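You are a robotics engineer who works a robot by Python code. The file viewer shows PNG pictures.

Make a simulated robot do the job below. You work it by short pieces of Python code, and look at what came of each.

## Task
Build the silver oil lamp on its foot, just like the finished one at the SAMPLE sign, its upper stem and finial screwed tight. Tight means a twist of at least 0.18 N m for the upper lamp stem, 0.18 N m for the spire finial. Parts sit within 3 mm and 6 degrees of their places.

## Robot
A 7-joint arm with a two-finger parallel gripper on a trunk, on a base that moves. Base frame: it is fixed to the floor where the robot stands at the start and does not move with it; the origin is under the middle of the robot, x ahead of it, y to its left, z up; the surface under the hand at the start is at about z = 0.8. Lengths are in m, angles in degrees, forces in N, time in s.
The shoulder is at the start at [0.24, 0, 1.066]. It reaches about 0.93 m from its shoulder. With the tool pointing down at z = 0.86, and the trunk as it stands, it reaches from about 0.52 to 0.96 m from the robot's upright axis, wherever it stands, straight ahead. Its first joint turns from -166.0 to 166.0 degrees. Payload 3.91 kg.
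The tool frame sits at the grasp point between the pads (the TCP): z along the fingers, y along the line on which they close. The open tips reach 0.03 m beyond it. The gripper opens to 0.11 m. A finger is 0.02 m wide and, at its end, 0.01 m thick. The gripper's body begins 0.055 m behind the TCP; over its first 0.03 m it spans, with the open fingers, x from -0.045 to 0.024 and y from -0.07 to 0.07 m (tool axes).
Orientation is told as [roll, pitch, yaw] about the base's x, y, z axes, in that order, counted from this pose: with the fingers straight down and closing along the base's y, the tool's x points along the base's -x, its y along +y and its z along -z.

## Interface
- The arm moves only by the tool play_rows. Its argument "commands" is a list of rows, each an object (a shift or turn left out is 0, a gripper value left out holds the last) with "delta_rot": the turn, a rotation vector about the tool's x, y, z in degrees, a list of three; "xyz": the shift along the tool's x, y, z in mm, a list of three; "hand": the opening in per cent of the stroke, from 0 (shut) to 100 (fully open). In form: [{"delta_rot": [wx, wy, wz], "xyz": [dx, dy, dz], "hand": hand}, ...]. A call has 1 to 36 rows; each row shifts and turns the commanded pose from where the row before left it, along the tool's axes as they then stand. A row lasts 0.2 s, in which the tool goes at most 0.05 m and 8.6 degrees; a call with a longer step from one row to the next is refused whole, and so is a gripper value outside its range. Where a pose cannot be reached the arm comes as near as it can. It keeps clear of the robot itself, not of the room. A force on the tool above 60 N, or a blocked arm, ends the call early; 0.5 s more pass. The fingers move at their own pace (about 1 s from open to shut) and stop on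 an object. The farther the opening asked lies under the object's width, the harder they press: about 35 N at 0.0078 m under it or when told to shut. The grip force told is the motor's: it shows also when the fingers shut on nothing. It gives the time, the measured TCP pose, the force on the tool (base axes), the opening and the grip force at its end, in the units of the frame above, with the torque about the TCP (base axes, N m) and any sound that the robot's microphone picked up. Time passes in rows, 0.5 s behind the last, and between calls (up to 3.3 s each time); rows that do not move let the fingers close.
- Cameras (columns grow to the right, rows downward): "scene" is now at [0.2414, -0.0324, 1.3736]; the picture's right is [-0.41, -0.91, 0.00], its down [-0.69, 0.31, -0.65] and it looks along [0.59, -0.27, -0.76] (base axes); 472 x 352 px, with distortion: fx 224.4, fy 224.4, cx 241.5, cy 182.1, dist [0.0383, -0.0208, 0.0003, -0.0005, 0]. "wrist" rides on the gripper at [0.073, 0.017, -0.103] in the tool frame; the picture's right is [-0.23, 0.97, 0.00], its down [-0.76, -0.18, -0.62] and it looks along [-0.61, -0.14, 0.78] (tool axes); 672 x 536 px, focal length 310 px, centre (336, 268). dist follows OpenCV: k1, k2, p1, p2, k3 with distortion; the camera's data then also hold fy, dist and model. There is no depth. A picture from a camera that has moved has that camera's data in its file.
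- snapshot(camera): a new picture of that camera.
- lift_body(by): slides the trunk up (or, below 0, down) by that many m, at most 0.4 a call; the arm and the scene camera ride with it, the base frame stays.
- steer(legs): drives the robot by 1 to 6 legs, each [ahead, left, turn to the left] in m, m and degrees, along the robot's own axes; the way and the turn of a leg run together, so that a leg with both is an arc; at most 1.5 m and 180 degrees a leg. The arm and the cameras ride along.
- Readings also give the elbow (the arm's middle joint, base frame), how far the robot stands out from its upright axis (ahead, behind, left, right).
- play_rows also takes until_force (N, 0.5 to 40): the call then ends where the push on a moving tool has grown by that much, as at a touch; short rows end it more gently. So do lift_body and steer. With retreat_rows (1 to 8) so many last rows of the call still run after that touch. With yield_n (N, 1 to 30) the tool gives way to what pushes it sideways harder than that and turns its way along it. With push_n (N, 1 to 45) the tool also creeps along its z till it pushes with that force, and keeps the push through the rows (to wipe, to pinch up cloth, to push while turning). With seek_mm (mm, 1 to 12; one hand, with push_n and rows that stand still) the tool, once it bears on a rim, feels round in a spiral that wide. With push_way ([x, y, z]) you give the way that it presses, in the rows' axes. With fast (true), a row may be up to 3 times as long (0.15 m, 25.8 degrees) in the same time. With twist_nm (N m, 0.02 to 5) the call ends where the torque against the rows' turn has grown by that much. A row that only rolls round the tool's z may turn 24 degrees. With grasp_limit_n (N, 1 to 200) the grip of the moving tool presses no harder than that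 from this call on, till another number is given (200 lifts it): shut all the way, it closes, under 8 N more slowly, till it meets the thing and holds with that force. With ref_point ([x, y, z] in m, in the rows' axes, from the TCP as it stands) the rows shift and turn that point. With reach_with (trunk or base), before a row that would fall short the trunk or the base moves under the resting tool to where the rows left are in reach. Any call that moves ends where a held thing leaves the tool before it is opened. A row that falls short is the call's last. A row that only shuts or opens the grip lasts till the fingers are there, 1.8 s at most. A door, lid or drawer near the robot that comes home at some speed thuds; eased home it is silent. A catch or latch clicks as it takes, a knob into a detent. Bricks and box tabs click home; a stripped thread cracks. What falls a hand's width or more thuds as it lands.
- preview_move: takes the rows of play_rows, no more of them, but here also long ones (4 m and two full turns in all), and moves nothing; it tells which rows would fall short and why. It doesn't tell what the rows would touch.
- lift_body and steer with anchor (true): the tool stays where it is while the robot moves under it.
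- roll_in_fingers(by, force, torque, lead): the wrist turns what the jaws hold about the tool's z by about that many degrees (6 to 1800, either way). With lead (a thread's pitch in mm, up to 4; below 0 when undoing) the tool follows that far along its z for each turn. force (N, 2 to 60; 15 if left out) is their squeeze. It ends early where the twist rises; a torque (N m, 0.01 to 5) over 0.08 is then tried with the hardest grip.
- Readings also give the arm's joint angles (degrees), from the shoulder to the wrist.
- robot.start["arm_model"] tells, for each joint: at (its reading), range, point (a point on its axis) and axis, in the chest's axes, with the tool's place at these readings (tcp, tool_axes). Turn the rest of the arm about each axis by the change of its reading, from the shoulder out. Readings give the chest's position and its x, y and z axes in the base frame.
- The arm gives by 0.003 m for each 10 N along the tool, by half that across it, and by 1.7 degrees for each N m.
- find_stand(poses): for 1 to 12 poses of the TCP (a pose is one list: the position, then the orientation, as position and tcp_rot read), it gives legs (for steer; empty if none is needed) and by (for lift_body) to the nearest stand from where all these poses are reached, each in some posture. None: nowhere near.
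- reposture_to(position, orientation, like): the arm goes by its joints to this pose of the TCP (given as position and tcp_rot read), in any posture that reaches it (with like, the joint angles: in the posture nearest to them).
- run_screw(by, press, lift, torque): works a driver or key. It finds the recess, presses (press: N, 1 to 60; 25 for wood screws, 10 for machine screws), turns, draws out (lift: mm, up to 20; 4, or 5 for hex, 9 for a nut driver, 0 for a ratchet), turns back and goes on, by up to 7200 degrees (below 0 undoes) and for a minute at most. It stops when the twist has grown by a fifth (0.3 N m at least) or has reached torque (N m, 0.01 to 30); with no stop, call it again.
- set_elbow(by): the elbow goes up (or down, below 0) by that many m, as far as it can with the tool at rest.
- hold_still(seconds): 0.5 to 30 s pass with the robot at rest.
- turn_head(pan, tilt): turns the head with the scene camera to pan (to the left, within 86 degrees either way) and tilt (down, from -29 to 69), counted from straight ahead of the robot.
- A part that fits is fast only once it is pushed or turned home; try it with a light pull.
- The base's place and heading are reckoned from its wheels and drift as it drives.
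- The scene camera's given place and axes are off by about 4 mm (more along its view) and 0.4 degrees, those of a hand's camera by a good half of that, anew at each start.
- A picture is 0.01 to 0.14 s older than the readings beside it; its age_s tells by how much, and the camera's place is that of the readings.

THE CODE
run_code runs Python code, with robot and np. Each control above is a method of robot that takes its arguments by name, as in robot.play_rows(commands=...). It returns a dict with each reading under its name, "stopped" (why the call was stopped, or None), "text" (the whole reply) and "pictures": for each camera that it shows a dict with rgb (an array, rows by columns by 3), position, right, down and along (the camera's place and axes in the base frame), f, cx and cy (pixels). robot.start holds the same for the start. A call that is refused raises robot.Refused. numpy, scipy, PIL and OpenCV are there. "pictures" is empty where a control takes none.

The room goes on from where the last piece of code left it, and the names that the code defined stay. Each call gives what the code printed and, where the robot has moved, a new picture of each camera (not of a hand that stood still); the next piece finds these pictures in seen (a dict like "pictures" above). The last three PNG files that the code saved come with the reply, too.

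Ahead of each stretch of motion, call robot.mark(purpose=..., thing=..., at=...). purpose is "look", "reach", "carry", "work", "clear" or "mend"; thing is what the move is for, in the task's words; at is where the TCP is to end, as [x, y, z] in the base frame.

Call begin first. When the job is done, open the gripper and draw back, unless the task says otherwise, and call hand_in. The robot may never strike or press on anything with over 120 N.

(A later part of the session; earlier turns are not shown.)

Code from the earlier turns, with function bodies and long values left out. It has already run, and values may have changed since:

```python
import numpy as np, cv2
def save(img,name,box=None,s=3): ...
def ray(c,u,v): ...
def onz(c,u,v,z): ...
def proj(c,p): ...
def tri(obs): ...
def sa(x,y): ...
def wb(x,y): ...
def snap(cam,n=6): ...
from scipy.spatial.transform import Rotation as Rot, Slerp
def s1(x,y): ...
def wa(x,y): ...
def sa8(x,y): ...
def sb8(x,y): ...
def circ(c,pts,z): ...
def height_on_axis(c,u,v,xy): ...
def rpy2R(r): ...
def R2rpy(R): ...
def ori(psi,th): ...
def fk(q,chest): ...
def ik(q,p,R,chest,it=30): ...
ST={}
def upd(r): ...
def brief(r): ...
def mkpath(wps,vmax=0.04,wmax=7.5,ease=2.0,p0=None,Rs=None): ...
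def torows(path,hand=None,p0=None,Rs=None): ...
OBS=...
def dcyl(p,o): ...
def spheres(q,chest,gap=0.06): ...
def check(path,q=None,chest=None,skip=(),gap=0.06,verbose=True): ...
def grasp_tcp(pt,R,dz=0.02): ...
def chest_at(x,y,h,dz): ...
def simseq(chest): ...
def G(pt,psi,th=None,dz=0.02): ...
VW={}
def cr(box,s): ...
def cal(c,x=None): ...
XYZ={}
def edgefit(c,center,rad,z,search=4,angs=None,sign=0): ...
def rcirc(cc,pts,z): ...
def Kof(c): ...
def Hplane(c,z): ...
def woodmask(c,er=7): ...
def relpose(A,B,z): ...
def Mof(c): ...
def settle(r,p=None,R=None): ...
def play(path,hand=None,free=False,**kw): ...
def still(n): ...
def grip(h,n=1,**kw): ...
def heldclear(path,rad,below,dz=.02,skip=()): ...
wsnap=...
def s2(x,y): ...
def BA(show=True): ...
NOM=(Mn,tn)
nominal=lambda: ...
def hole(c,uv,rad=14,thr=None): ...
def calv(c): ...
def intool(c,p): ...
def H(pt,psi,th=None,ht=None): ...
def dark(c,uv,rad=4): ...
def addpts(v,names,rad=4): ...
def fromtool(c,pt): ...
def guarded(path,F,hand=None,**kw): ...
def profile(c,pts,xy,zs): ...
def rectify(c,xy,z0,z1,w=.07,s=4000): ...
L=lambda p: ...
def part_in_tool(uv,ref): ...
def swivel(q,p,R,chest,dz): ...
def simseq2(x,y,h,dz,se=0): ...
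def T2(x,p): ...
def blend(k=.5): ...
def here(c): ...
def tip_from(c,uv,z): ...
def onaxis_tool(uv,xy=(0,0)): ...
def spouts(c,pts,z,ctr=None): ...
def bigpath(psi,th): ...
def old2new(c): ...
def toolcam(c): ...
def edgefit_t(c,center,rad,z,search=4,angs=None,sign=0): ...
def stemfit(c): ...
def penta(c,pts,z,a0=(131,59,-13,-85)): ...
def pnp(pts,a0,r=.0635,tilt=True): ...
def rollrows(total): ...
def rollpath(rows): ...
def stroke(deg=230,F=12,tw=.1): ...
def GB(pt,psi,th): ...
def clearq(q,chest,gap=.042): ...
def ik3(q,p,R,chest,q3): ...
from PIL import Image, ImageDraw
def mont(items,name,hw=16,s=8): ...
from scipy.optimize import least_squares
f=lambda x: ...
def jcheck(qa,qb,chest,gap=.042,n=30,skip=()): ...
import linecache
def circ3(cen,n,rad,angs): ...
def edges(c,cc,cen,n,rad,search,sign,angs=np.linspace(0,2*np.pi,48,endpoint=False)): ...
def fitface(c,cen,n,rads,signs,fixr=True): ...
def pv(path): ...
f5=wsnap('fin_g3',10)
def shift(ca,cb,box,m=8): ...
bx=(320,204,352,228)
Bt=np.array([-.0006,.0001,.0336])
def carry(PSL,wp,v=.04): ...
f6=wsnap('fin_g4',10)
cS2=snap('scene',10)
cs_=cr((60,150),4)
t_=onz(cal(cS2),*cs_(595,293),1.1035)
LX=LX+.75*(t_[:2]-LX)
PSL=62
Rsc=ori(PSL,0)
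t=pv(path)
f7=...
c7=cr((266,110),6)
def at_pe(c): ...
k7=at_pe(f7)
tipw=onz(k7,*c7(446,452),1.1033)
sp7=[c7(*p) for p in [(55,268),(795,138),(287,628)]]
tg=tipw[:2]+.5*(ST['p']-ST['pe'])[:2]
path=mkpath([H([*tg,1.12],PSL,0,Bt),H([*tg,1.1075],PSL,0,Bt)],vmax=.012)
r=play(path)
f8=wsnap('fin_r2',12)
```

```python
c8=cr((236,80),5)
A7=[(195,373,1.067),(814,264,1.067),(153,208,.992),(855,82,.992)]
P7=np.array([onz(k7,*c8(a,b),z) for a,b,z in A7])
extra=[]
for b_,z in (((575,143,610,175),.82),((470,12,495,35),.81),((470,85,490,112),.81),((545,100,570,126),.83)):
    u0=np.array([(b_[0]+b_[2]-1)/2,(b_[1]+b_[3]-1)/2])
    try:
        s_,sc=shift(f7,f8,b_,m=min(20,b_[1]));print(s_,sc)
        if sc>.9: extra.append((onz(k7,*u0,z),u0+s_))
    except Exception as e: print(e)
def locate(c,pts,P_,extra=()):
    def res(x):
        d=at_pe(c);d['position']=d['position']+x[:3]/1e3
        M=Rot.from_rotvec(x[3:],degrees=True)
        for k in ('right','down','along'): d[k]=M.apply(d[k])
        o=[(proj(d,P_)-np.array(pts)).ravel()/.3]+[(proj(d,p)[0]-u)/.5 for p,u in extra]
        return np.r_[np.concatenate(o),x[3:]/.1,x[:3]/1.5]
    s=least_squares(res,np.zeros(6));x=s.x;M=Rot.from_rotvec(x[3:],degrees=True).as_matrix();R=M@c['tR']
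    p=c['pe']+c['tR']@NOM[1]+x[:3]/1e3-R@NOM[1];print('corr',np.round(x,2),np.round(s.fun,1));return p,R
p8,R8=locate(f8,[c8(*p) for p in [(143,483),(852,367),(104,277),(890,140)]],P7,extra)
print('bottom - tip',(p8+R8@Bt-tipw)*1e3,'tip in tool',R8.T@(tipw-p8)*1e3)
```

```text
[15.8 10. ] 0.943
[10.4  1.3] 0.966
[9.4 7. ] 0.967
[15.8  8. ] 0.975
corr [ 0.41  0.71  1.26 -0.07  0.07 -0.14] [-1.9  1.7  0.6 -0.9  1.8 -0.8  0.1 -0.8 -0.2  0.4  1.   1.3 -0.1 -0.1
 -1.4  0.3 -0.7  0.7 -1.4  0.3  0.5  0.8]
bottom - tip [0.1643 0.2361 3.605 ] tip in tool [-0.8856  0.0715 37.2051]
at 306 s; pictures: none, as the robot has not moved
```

```python
r=guarded([H([*tg,z],PSL,0,Bt) for z in np.arange(1.1065,1.091,-.001)],3)
print('bottom',ST['p']+ST['R']@Bt)
f9=wsnap('fin_r3',12); print(shift(f8,f9,bx),shift(f8,f9,(322,280,356,316))); save(f9['rgb'],'w.png',(236,80,446,290),5)
```

```text
pose from readings [ 0.5362 -0.399   1.1309] [ 0.5364 -0.3985  1.1305]
{'stopped': "stopped in row 11: the force on the tool changed by as much as was asked; the commanded pose now lies on the row's line, as far along as the tool got", 'time_s': 309.1, 'position': [0.5362, -0.399, 1.1309], 'tcp_rot': [-0.1, 0.0, -118.2], 'wrist_force': [0.5, -0.2, 0.0], 'ft_torque': [0.0, 0.02, -0.02], 'finger_gap': 0.0243, 'grip_force': 27.3, 'joint angles': [-59.4, 110.6, 64.2, 134.6, 57.5, 92.6, -141.4], 'elbow': [0.4421, -0.0507, 1.3015], 'chest position': [0.1514, -0.3276, 1.16]} {"joints allow a turn about the tool's z of": [320.0, -40.0], 'stopped in row 11': "the force on the tool changed by as much as was asked; the commanded pose now lies on the row's line, as far along as the tool got"}
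bottom [ 0.5367 -0.3993  1.0971]
(array([ 0. , -0.1]), 0.988) (array([ 0. , -0.4]), 0.999)
at 309 s; pictures: scene, wrist, w.png
```

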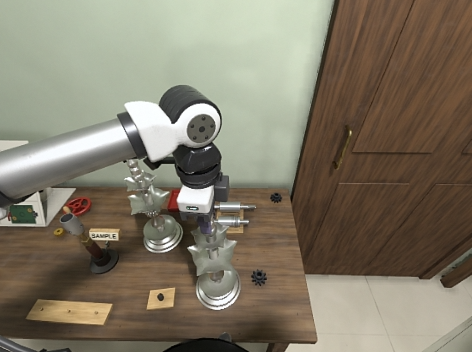

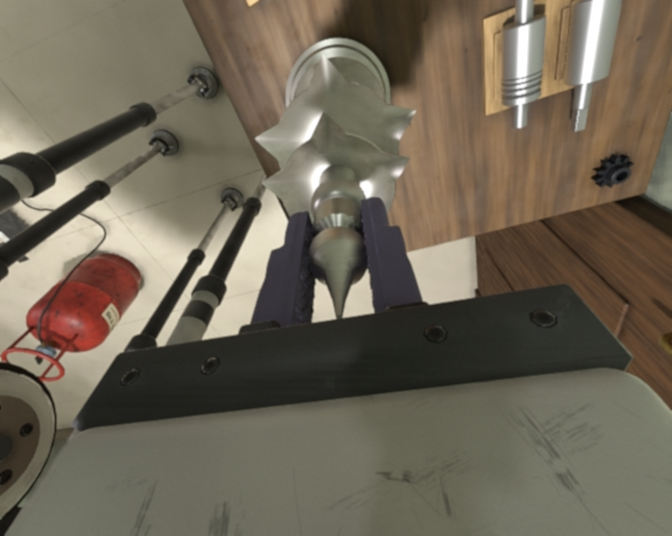

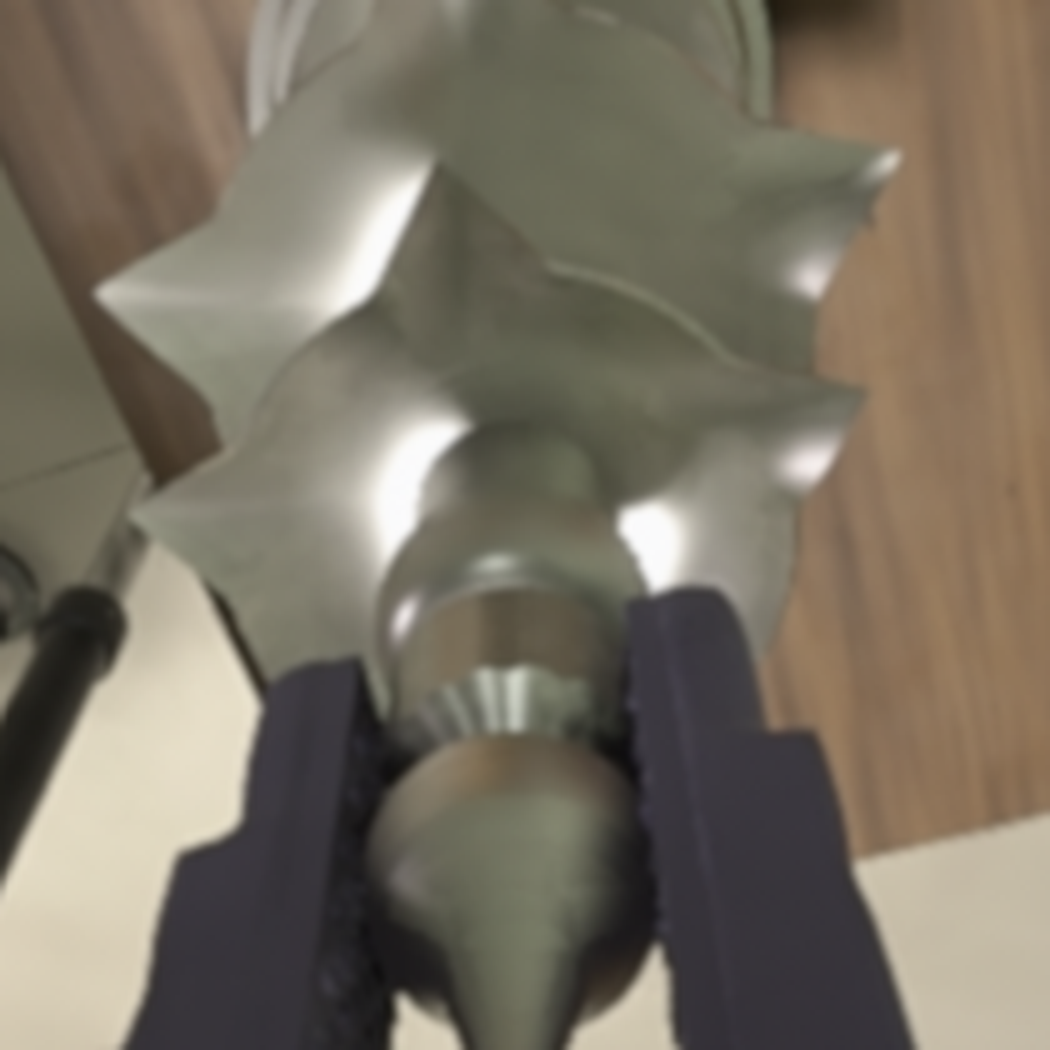

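```python
for k,o in list(OBS.items()):
    OBS[k]=(o[0]-.0014,o[1]-.0035,o[2],o[3])
for a in (200,240,270,300):
    check(rollpath(rollrows(a)),gap=.025,skip=('rod','bead','sb','collar'))
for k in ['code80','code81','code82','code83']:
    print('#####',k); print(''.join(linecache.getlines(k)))
for n in ('W49','W50','W51','W52','W53','W54','W55','W56'):
    c=VW.get(n)
    if c is not None: print(n,np.round(c['pe'],4),round(np.degrees(np.arctan2(c['tR'][1,0],c['tR'][0,0])),1))
```

```text
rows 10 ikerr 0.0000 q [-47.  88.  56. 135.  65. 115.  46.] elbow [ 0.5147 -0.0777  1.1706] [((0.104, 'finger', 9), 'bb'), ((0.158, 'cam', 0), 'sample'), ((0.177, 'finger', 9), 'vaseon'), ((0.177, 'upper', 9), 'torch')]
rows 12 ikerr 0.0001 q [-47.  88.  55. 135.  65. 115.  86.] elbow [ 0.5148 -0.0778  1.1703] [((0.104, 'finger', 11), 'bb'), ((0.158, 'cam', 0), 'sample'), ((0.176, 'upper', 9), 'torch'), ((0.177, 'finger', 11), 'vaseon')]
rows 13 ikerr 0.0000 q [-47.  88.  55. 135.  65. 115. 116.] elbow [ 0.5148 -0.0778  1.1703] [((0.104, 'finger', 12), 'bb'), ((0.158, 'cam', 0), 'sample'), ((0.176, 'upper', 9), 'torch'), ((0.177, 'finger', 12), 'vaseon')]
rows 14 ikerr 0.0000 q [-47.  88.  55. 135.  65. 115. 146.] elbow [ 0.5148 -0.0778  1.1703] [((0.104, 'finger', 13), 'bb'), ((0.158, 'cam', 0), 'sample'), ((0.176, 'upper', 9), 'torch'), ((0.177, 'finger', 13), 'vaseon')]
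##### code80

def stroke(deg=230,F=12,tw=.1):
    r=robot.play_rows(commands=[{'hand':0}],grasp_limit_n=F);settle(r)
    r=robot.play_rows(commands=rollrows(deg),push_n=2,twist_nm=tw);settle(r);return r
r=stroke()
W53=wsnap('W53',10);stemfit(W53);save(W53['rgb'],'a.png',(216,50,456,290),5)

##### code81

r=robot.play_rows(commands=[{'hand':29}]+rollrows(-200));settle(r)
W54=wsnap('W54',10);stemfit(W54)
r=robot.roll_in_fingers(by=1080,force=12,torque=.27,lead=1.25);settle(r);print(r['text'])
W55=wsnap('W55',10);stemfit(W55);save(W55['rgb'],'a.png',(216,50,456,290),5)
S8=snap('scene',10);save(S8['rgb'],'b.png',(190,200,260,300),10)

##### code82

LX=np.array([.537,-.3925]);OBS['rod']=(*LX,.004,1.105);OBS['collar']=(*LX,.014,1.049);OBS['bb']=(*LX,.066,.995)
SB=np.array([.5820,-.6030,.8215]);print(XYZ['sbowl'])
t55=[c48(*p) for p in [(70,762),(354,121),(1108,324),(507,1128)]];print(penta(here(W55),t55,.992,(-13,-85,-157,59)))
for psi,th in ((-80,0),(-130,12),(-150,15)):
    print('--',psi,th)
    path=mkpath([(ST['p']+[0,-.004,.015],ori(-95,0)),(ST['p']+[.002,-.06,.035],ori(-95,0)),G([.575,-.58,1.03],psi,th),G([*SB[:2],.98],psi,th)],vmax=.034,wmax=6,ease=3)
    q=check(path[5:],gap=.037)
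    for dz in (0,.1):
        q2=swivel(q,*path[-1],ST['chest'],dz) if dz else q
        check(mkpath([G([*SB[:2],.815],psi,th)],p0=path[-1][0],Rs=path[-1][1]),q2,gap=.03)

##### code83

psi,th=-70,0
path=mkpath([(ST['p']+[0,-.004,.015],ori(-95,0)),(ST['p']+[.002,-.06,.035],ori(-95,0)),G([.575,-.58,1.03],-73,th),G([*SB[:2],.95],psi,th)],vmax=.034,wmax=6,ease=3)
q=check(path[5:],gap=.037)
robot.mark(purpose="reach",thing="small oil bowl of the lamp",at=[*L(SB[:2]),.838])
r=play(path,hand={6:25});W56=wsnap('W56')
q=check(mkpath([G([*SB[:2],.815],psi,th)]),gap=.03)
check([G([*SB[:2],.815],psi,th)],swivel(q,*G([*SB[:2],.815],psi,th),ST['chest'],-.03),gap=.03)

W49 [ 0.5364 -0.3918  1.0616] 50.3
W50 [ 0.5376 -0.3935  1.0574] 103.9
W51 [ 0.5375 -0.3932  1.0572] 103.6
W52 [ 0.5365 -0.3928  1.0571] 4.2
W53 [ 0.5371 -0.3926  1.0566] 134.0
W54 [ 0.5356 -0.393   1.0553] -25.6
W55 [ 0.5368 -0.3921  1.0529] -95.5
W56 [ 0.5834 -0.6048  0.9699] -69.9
at 309 s; pictures: none, as the robot has not moved
```

```python
rows=rollrows(250)
t=robot.preview_move(commands=rows)['text'];print(t)
if t.startswith('every'):
    robot.mark(purpose="work",thing="spire finial",at=[float(tg[0]),float(tg[1]),1.125])
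    r=robot.play_rows(commands=rows,push_n=3,twist_nm=.15,grasp_limit_n=20);settle(r);print(r['text'])
    f10=wsnap('fin_t1',12); print(shift(f9,f10,bx),shift(f9,f10,(322,280,356,316))); save(f10['rgb'],'w.png',(236,80,446,320),4)
    c=snap('scene',10); save(c['rgb'],'s.png',(170,190,250,290),8)
```

```text
every row is in reach
pose from readings [ 0.5361 -0.3989  1.1295] [ 0.5368 -0.4004  1.1293]
{'stopped': None, 'time_s': 312.1, 'position': [0.5361, -0.3989, 1.1295], 'tcp_rot': [-0.2, 0.1, -8.2], 'wrist_force': [-2.6, 1.4, -0.7], 'ft_torque': [-0.01, 0.05, 0.03], 'finger_gap': 0.0242, 'grip_force': 21.2, 'joint angles': [-45.7, 87.0, 55.0, 134.6, 65.8, 116.3, 95.7], 'elbow': [0.5186, -0.0824, 1.1631], 'chest position': [0.1511, -0.3275, 1.16]} {"joints allow a turn about the tool's z of": [70.0, -290.0]}
time_s: 312.1
position: [0.5361, -0.3989, 1.1295]
tcp_rot: [-0.2, 0.1, -8.2]
wrist_force: [-2.6, 1.4, -0.7]
ft_torque: [-0.01, 0.05, 0.03]
finger_gap: 0.0242
grip_force: 21.2
joint angles: [-45.7, 87.0, 55.0, 134.6, 65.8, 116.3, 95.7]
elbow: [0.5186, -0.0824, 1.1631]
joints allow a turn about the tool's z of: [70.0, -290.0]
trunk travel left (down, up): [-0.676, 0.007]
robot x, y, heading: [0.0083, -0.3297, 1.2]
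stands out: [0.597, 0.34, 0.34, 0.34]
chest position: [0.1511, -0.3275, 1.16]
chest axes: [[0.9998, 0.021, 0.0003], [-0.021, 0.9998, -0.0001], [-0.0003, 0.0001, 1.0]]
head pan, tilt: [-24.0, 43.9]
(array([-0.1,  0.2]), 0.735) (array([-0.1, -1.2]), 0.602)
at 312 s; pictures: scene, wrist, w.png, s.png
```

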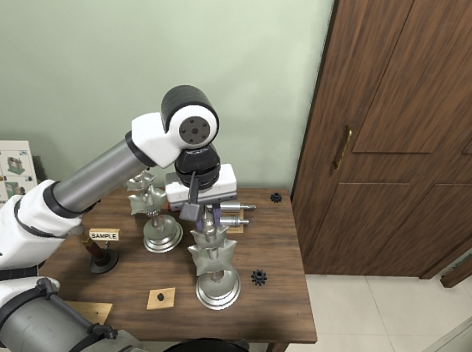

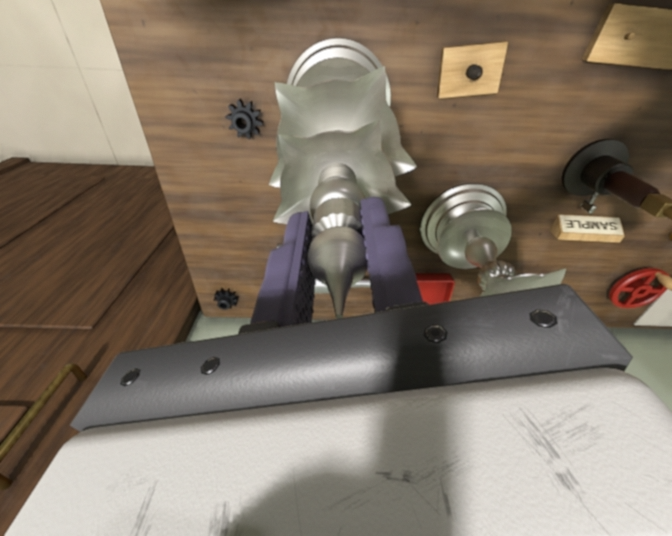

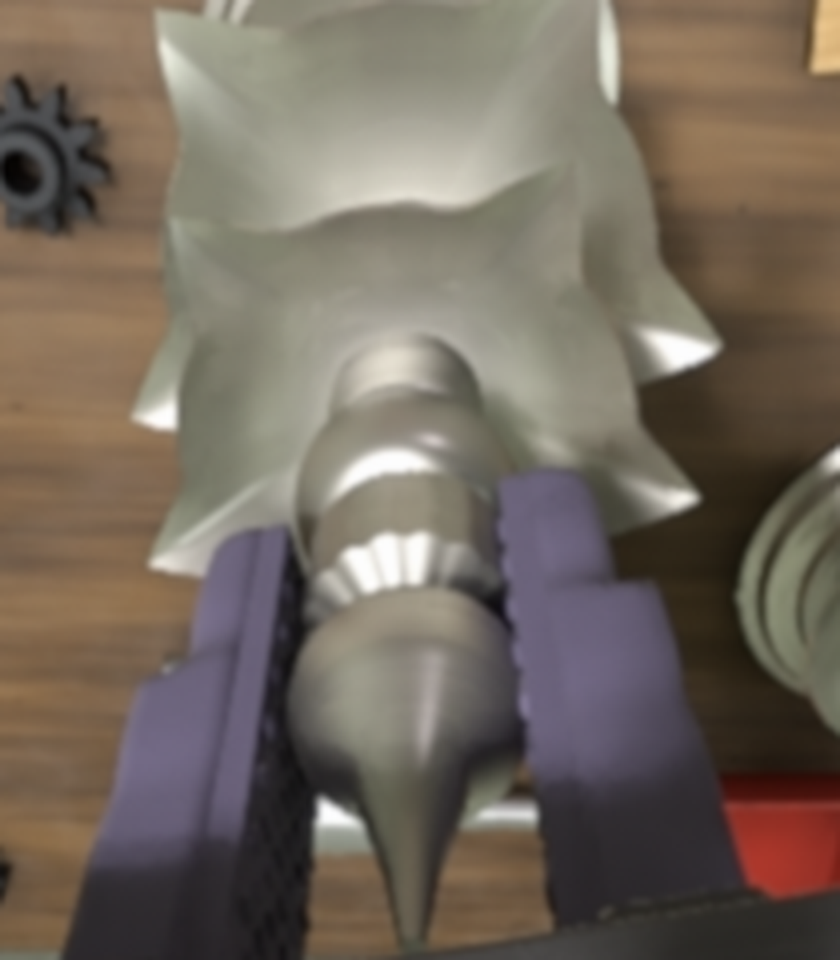

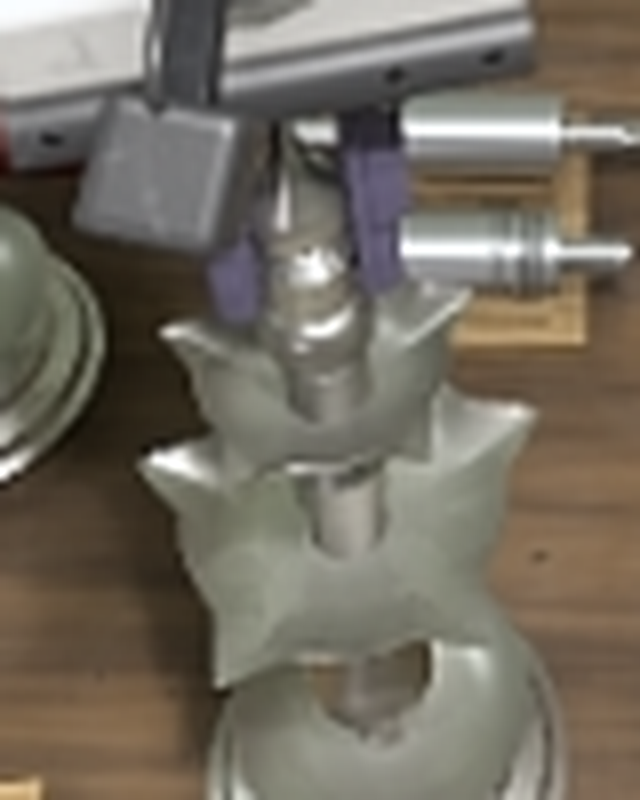

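```python
rows=rollrows(-190);rows[0]['xyz']=L(ST['R'].T@[-.4,.2,0])
r=robot.play_rows(commands=[{'hand':31}]+rows);settle(r)
f11=wsnap('fin_t2',12)
save(f11['rgb'],'w0.png',(236,80,446,330),4)
print('knurl',edgefit_t(f11,np.array([-.0005,0,0]),.0129,.001,search=3,angs=np.r_[np.arange(65,135,5),np.arange(-115,-50,5)])[0]*1e3, shift(f9,f11,(322,280,356,316)))
```

```text
pose from readings [ 0.5363 -0.3986  1.1287] [ 0.5371 -0.3994  1.1289]
{'stopped': None, 'time_s': 315.2, 'position': [0.5363, -0.3986, 1.1287], 'tcp_rot': [0.0, -0.1, -178.0], 'wrist_force': [0.6, -0.6, -0.5], 'ft_torque': [-0.01, -0.02, 0.0], 'finger_gap': 0.0343, 'grip_force': 0.1, 'joint angles': [-59.2, 109.7, 64.3, 134.7, 58.0, 93.0, -81.8], 'elbow': [0.4443, -0.0513, 1.2965], 'chest position': [0.1517, -0.3275, 1.1601]} {"joints allow a turn about the tool's z of": [260.0, -100.0]}
knurl [-1.0906 -0.2341 13.4729] (array([1.3, 1.7]), 0.907)
at 315 s; pictures: scene, wrist, w0.png
```

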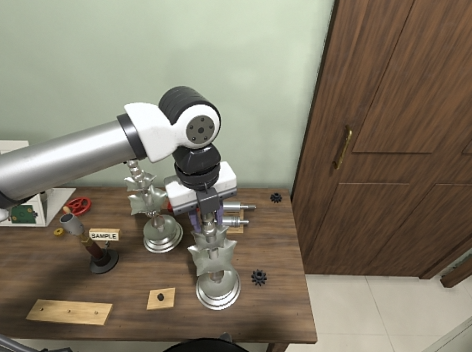

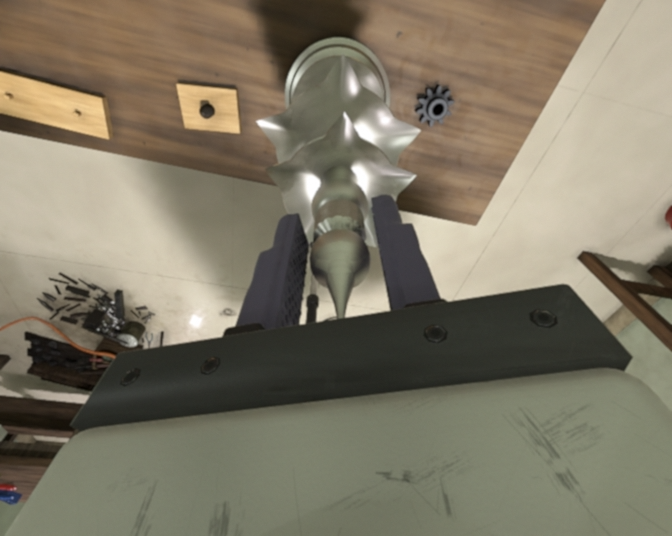

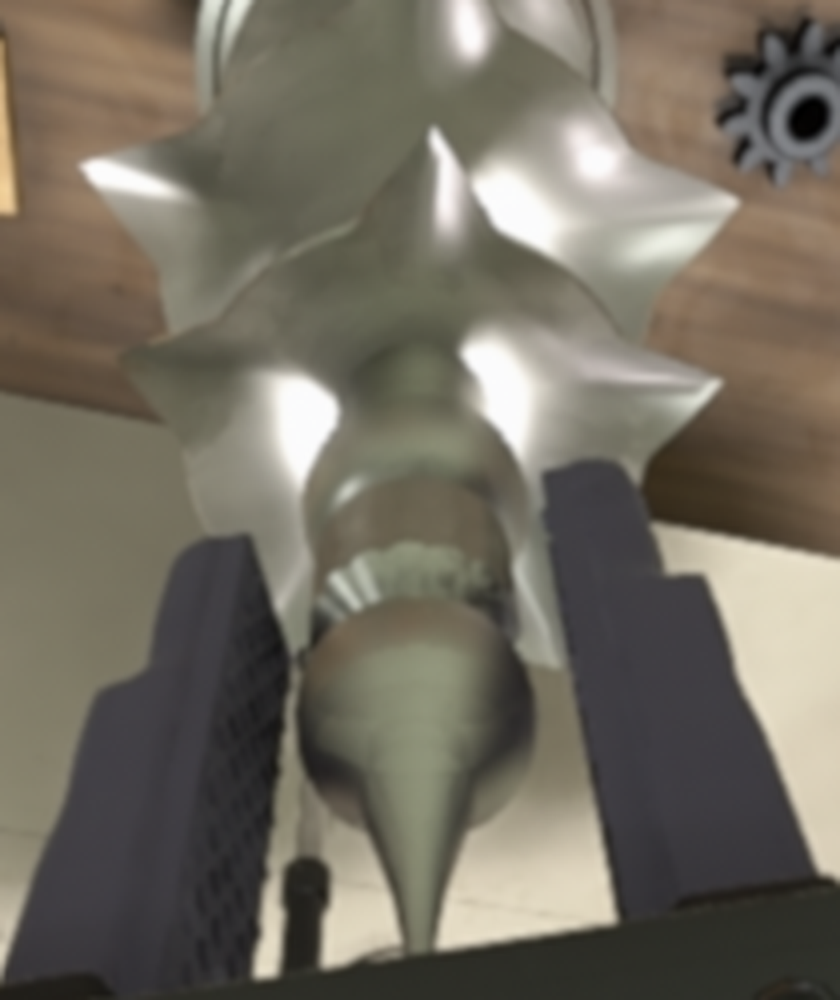

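```python
r=robot.roll_in_fingers(by=1800,force=12,torque=.27,lead=1.25);settle(r);print(r['text'])
f12=wsnap('fin_t3',12); save(f12['rgb'],'w.png',(236,80,446,330),4)
c=snap('scene',10); save(c['rgb'],'s.png',(170,190,250,290),8)
```

```text
pose from readings [ 0.5353 -0.3983  1.1227] [ 0.5362 -0.3983  1.1232]
{'stopped': 'the twist at the wrist rose to the torque asked for', 'time_s': 389.4, 'position': [0.5353, -0.3983, 1.1227], 'tcp_rot': [0.0, -1.0, 130.0], 'wrist_force': [0.7, -0.4, 0.2], 'ft_torque': [0.02, 0.01, 0.0], 'finger_gap': 0.0392, 'grip_force': 0.1, 'joint angles': [-50.5, 94.3, 60.2, 135.0, 64.3, 108.1, -38.6], 'elbow': [0.4941, -0.0625, 1.2061], 'chest position': [0.1499, -0.3272, 1.1618]} {'mean force': [0.42, 0.11, 0.11], 'fingers rolled': 1182.0, 'strokes': 10}
time_s: 389.4
position: [0.5353, -0.3983, 1.1227]
tcp_rot: [0.0, -1.0, 130.0]
wrist_force: [0.7, -0.4, 0.2]
mean force: [0.42, 0.11, 0.11]
ft_torque: [0.02, 0.01, 0.0]
finger_gap: 0.0392
grip_force: 0.1
joint angles: [-50.5, 94.3, 60.2, 135.0, 64.3, 108.1, -38.6]
elbow: [0.4941, -0.0625, 1.2061]
trunk travel left (down, up): [-0.677, 0.006]
robot x, y, heading: [0.0084, -0.3297, 1.2]
stands out: [0.585, 0.34, 0.34, 0.34]
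chest position: [0.1499, -0.3272, 1.1618]
chest axes: [[0.9998, 0.021, 0.0], [-0.021, 0.9998, 0.0], [0.0, 0.0, 1.0]]
head pan, tilt: [-24.0, 43.9]
fingers rolled: 1182.0
strokes: 10
stopped: the twist at the wrist rose to the torque asked for
at 389 s; pictures: scene, wrist, w.png, s.png
```

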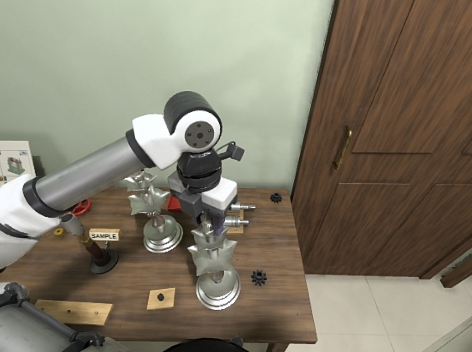

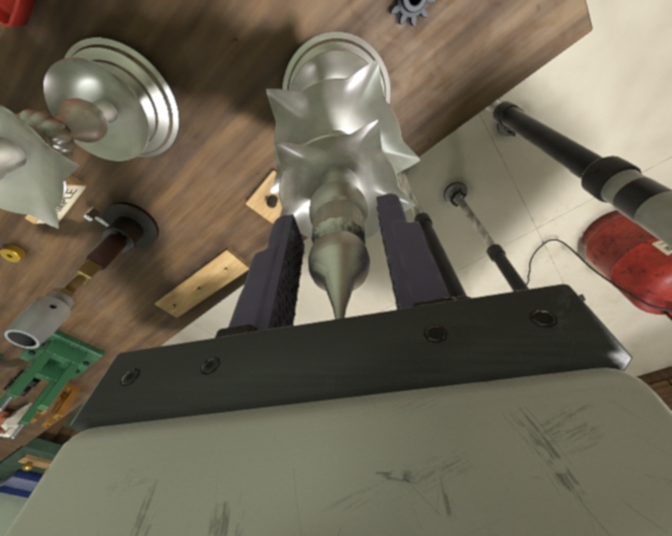

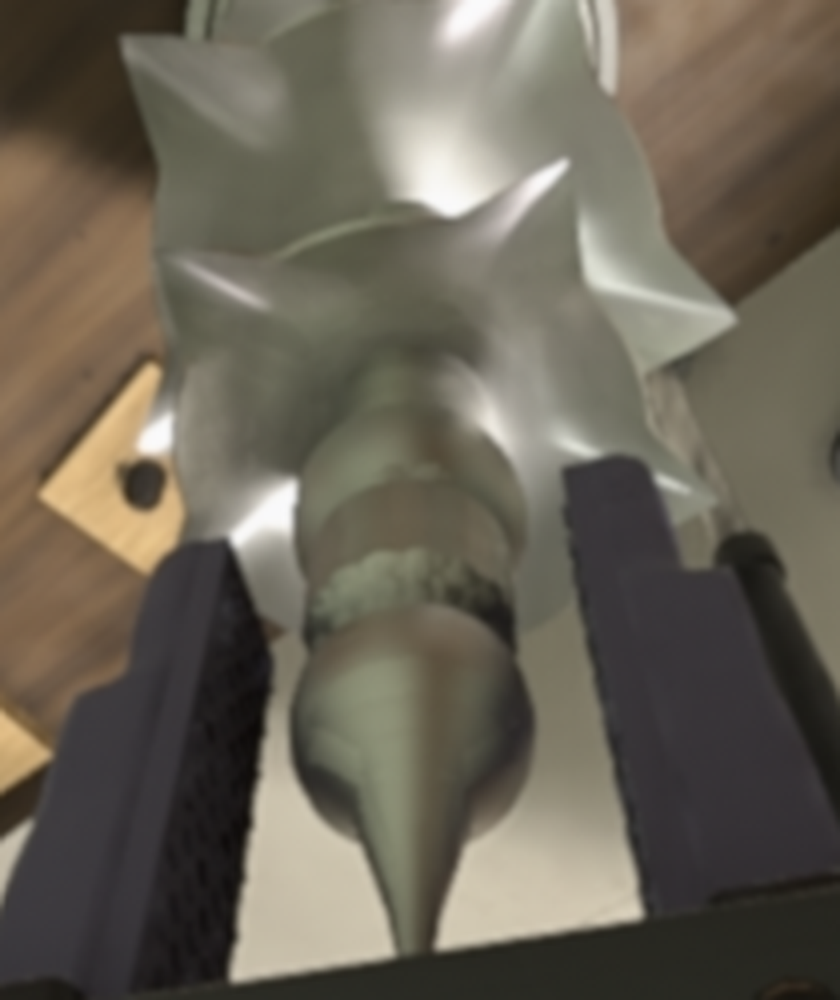

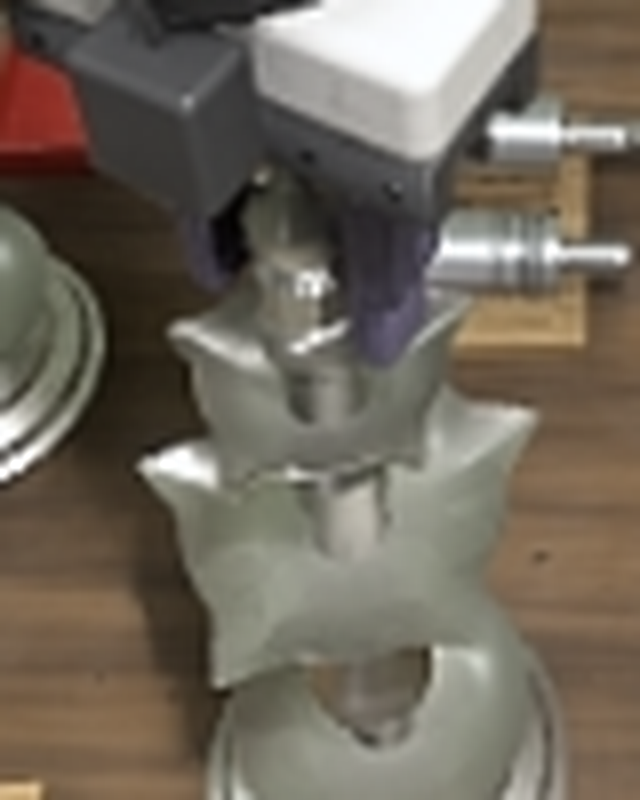

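```python
LX=np.array([.5359,-.3991])
OBS['fin_on']=(LX[0],LX[1],.0135,1.135);OBS['fin_tip']=(LX[0],LX[1],.005,1.16)
e=np.array([np.cos(np.radians(-60)),np.sin(np.radians(-60)),0]);ex=ST['R'][:,0]
pend=np.r_[LX,1.215]+.13*e
path=mkpath([(ST['p']+[0,0,.025]+.004*ex,ST['R']),(ST['p']+[0,0,.07]+.045*ex,ori(-50,-7)),(pend,ori(-50,-25))],vmax=.022,wmax=4,ease=3)
q=check(path,gap=.039); q=check(path[4:],gap=.06)
print(np.round([ST['R'].T@(p-ST['p']) for p,R in path[:6]],4))
t=pv(path);print(t)
if t.startswith('every'):
    robot.mark(purpose='clear',thing='spire finial',at=L(pend))
    r=play(path,hand={0:65}); print(r['text'])
    f13=wsnap('final',12); save(f13['rgb'],'w.png',(0,0,480,340),2.5)
    save(f13['rgb'],'w2.png',(280,130,400,290),7)
    cS3=snap('scene',12); save(cS3['rgb'],'s.png',(60,140,290,330),4)
```

```text
rows 11 ikerr 0.0001 q [-22. 124.  83.  96.  44. 115. -28.] elbow [ 0.5365 -0.2387  1.3649] [((-0.0, 'finger', 1), 'fin_on'), ((0.007, 'finger', 0), 'bead'), ((0.008, 'finger', 0), 'fin_tip'), ((0.009, 'finger', 0), 'rod')]
rows 7 ikerr 0.0001 q [-22. 124.  83.  96.  44. 115. -28.] elbow [ 0.5365 -0.2387  1.3649] [((0.036, 'finger', 0), 'fin_tip'), ((0.04, 'finger', 0), 'fin_on'), ((0.069, 'finger', 0), 'rod'), ((0.074, 'finger', 0), 'bead')]
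[[ 0.0002 -0.     -0.0061]
 [ 0.0022 -0.     -0.0191]
 [ 0.0093 -0.0002 -0.0377]
 [ 0.0232 -0.0008 -0.0545]
 [ 0.0403 -0.0004 -0.068 ]
 [ 0.0597  0.0025 -0.0778]]
every row is in reach
reading-cmd [-0.2 -1.4 -1.1] cam-cmd [ 0.2 -0.1 -1.4] fk-cmd [-0.9 -0.3 -1. ] rot [0.12 0.01 0.19]
{'stopped': None, 'time_s': 392.0, 'position': [0.6007, -0.5131, 1.2139], 'tcp_rot': [-0.1, -25.2, 130.3], 'wrist_force': [-0.3, 0.9, 0.5], 'ft_torque': [0.01, 0.02, 0.0], 'finger_gap': 0.0713, 'grip_force': 0.1, 'joint angles': [-22.2, 123.0, 82.6, 96.0, 44.7, 115.3, -28.9], 'elbow': [0.5409, -0.2396, 1.361], 'chest position': [0.1499, -0.3273, 1.1621]} {"joints allow a turn about the tool's z of": [200.0, -140.0]}
time_s: 392.0
position: [0.6007, -0.5131, 1.2139]
tcp_rot: [-0.1, -25.2, 130.3]
wrist_force: [-0.3, 0.9, 0.5]
ft_torque: [0.01, 0.02, 0.0]
finger_gap: 0.0713
grip_force: 0.1
joint angles: [-22.2, 123.0, 82.6, 96.0, 44.7, 115.3, -28.9]
elbow: [0.5409, -0.2396, 1.361]
joints allow a turn about the tool's z of: [200.0, -140.0]
trunk travel left (down, up): [-0.677, 0.006]
robot x, y, heading: [0.0084, -0.3297, 1.2]
stands out: [0.689, 0.34, 0.34, 0.34]
chest position: [0.1499, -0.3273, 1.1621]
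chest axes: [[0.9998, 0.021, 0.0], [-0.021, 0.9998, 0.0001], [0.0, -0.0001, 1.0]]
head pan, tilt: [-24.0, 43.9]
at 392 s; pictures: scene, wrist, w.png, w2.png, s.png
```

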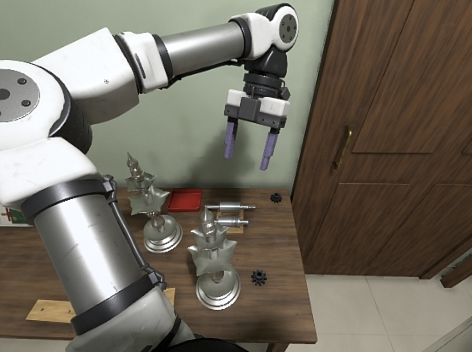

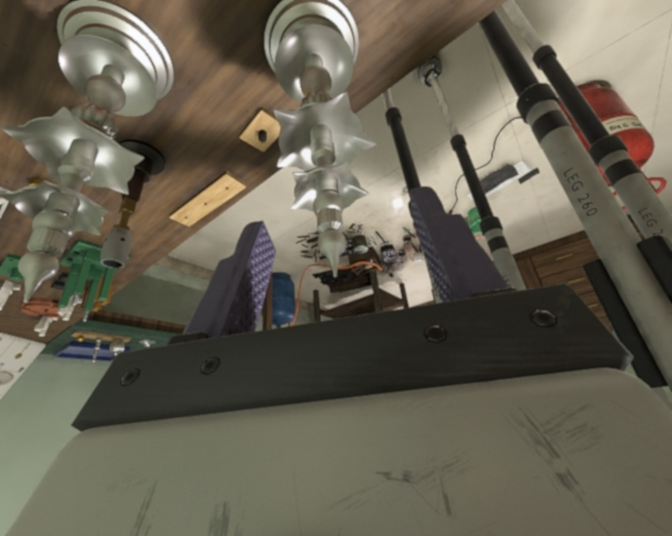

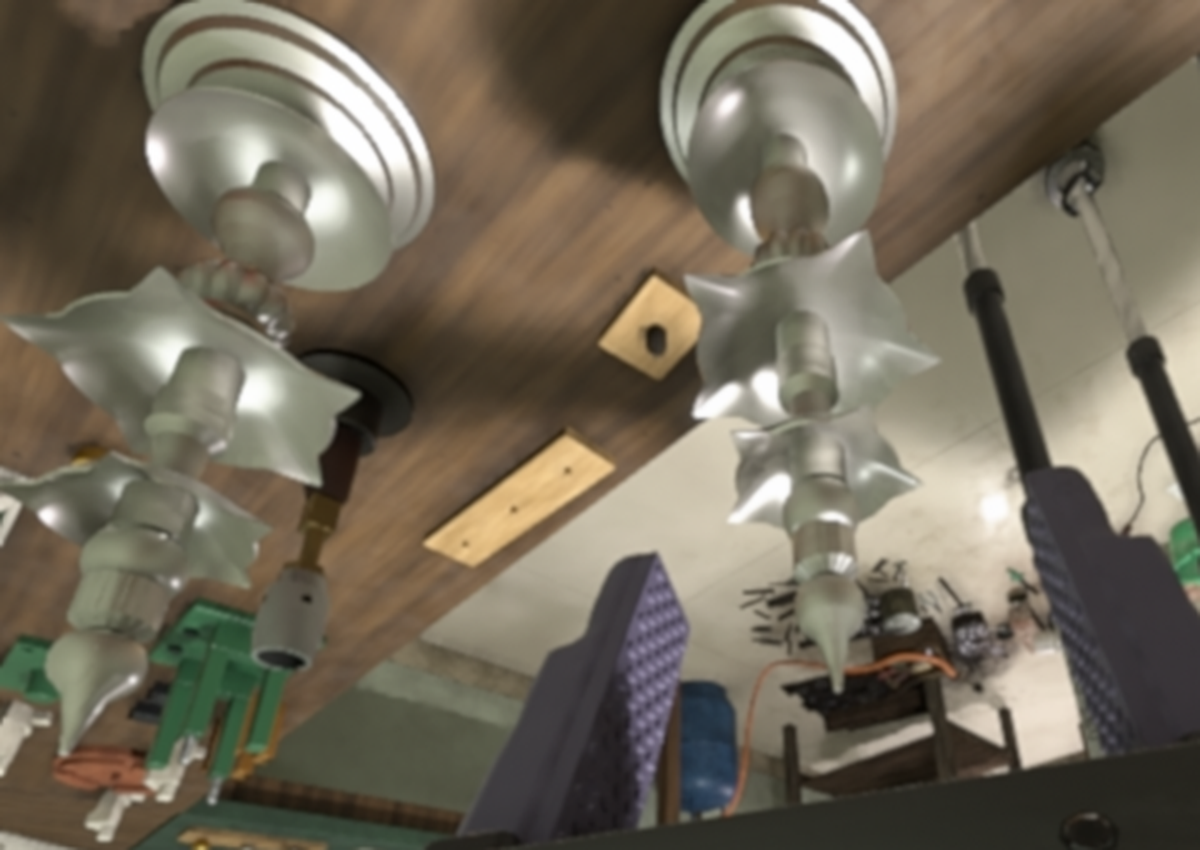

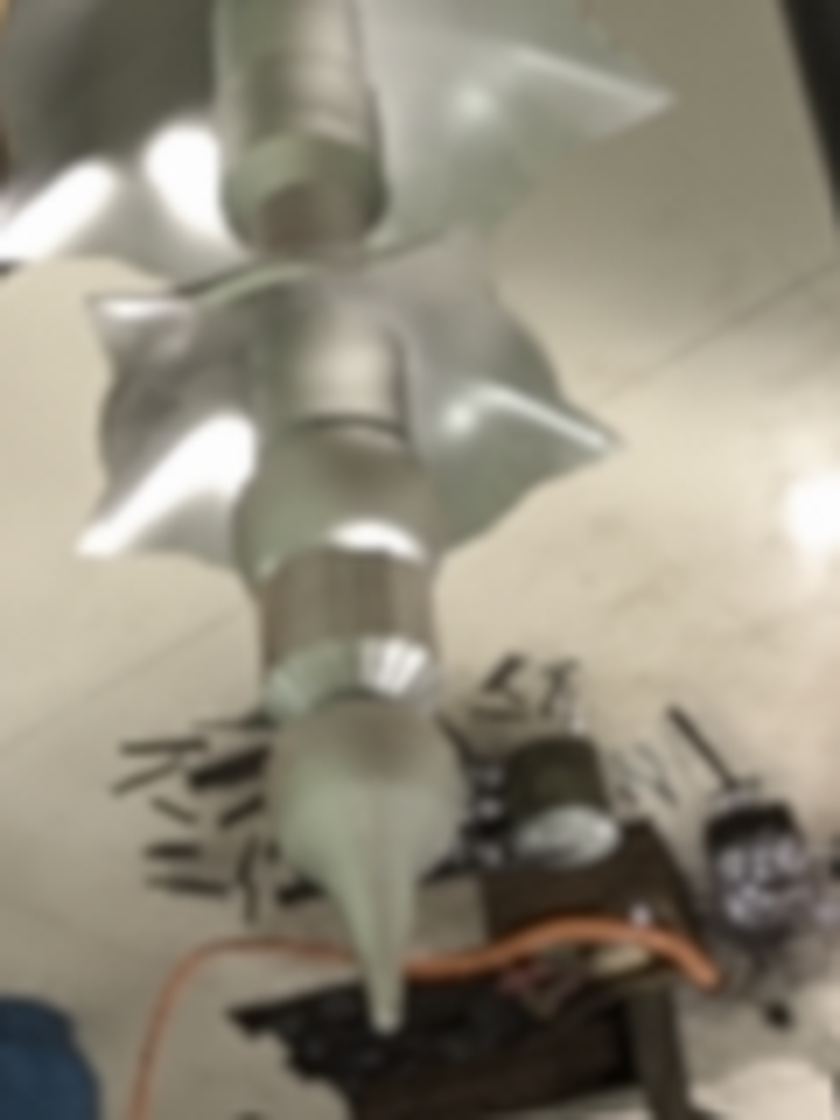

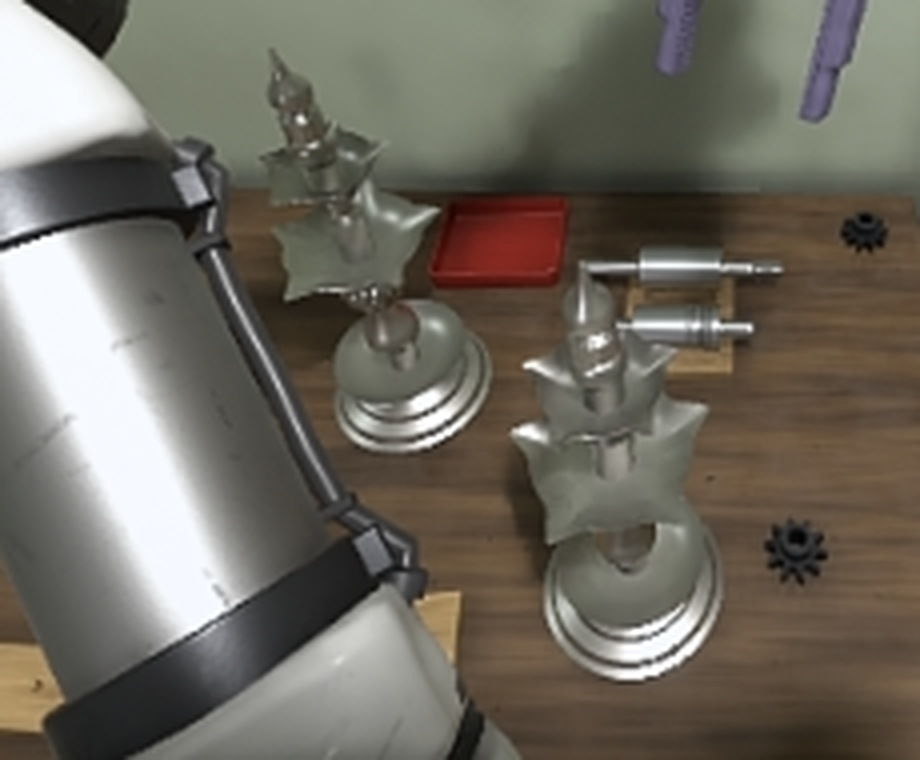

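```python
cw=cr((0,0),2.5);cs_=cr((60,140),4);kw=at_pe(f13);ks=cal(cS3)
ours,e1=tri([(kw,*cr((280,130),7)(386,1030)),(ks,*cs_(581,263))]);samp,e2=tri([(kw,*cw(64,753)),(ks,*cs_(272,50))])
print('ours',ours,e1,'sample',samp,e2)
def side(c,k,ax):
    d=ax[:2]-k['position'][:2];d/=np.linalg.norm(d);t=np.array([d[1],-d[0],0])
    s=np.arange(-.08,.08,.0003);z=np.arange(1.175,.77,-.0003);S,Z=np.meshgrid(s,z)
    P=np.array([ax[0],ax[1],0])+S.reshape(-1,1)*t+Z.reshape(-1,1)*[0,0,1];uv=proj(k,P).astype(np.float32)
    return cv2.remap(c['rgb'],uv[:,0].reshape(S.shape),uv[:,1].reshape(S.shape),cv2.INTER_CUBIC)
Image.fromarray(np.hstack([side(f13,kw,samp),side(f13,kw,ours)])).save('cmp.png')
for nm,ax,pts,z in (('sample bb',samp,[(8,320),(161,267),(361,395),(321,486)],.992),('sample sb',samp,[(113,452),(270,527),(248,587)],1.067),('ours bb',ours,[(685,275),(866,232),(941,359),(693,416)],.992),('ours sb',ours,[(731,432),(922,482),(728,522)],1.067)):
    S_=np.array([onz(kw,*cw(*p),z) for p in pts])[:,:2]-ax[:2];print(nm,np.round(np.linalg.norm(S_,axis=1),4),np.round(np.degrees(np.arctan2(S_[:,1],S_[:,0]))%72,1))
```

```text
ours [ 0.5356 -0.3987  1.1603] [array([ 0.4, -0.3]), array([-0.2, -0.1])] sample [ 0.7662 -0.2755  1.1591] [array([ 0.7, -0.5]), array([-0.1, -0.2])]
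sample bb [0.0604 0.063  0.0632 0.0636] [59.  58.7 58.2 58.2]
sample sb [0.0463 0.0438 0.042 ] [57.3 61.2 60. ]
ours bb [0.0632 0.0624 0.063  0.0636] [57.3 57.8 58.4 57.6]
ours sb [0.0453 0.0429 0.0434] [53.9 61.4 54.3]
at 392 s; pictures: cmp.png
```

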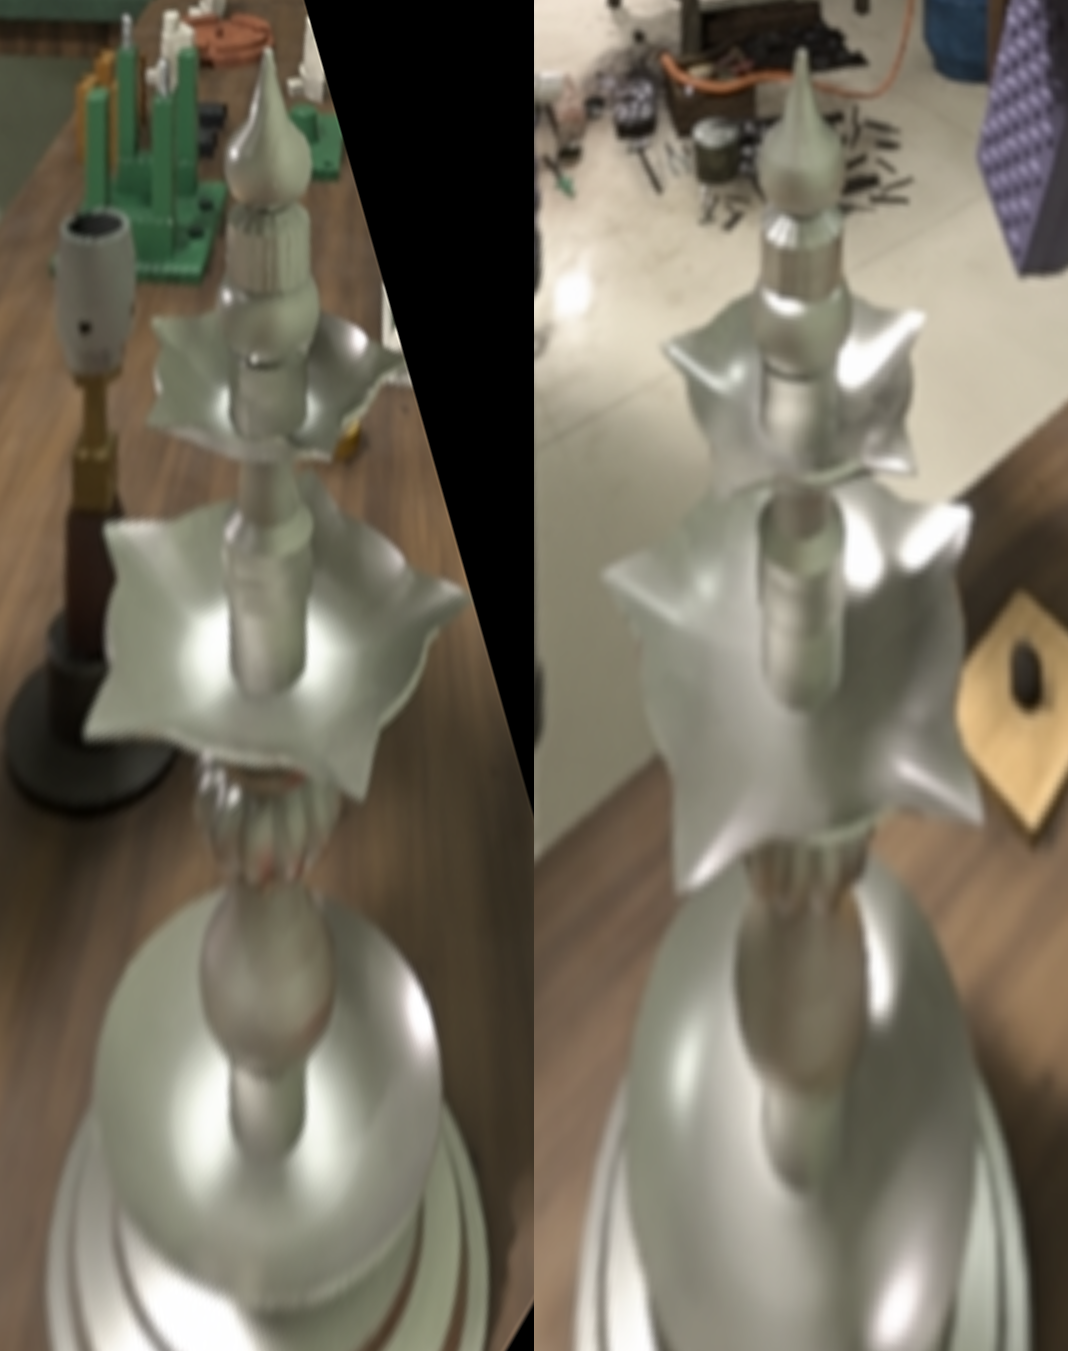

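Request:
hand_in()

```text
Handed in.
```

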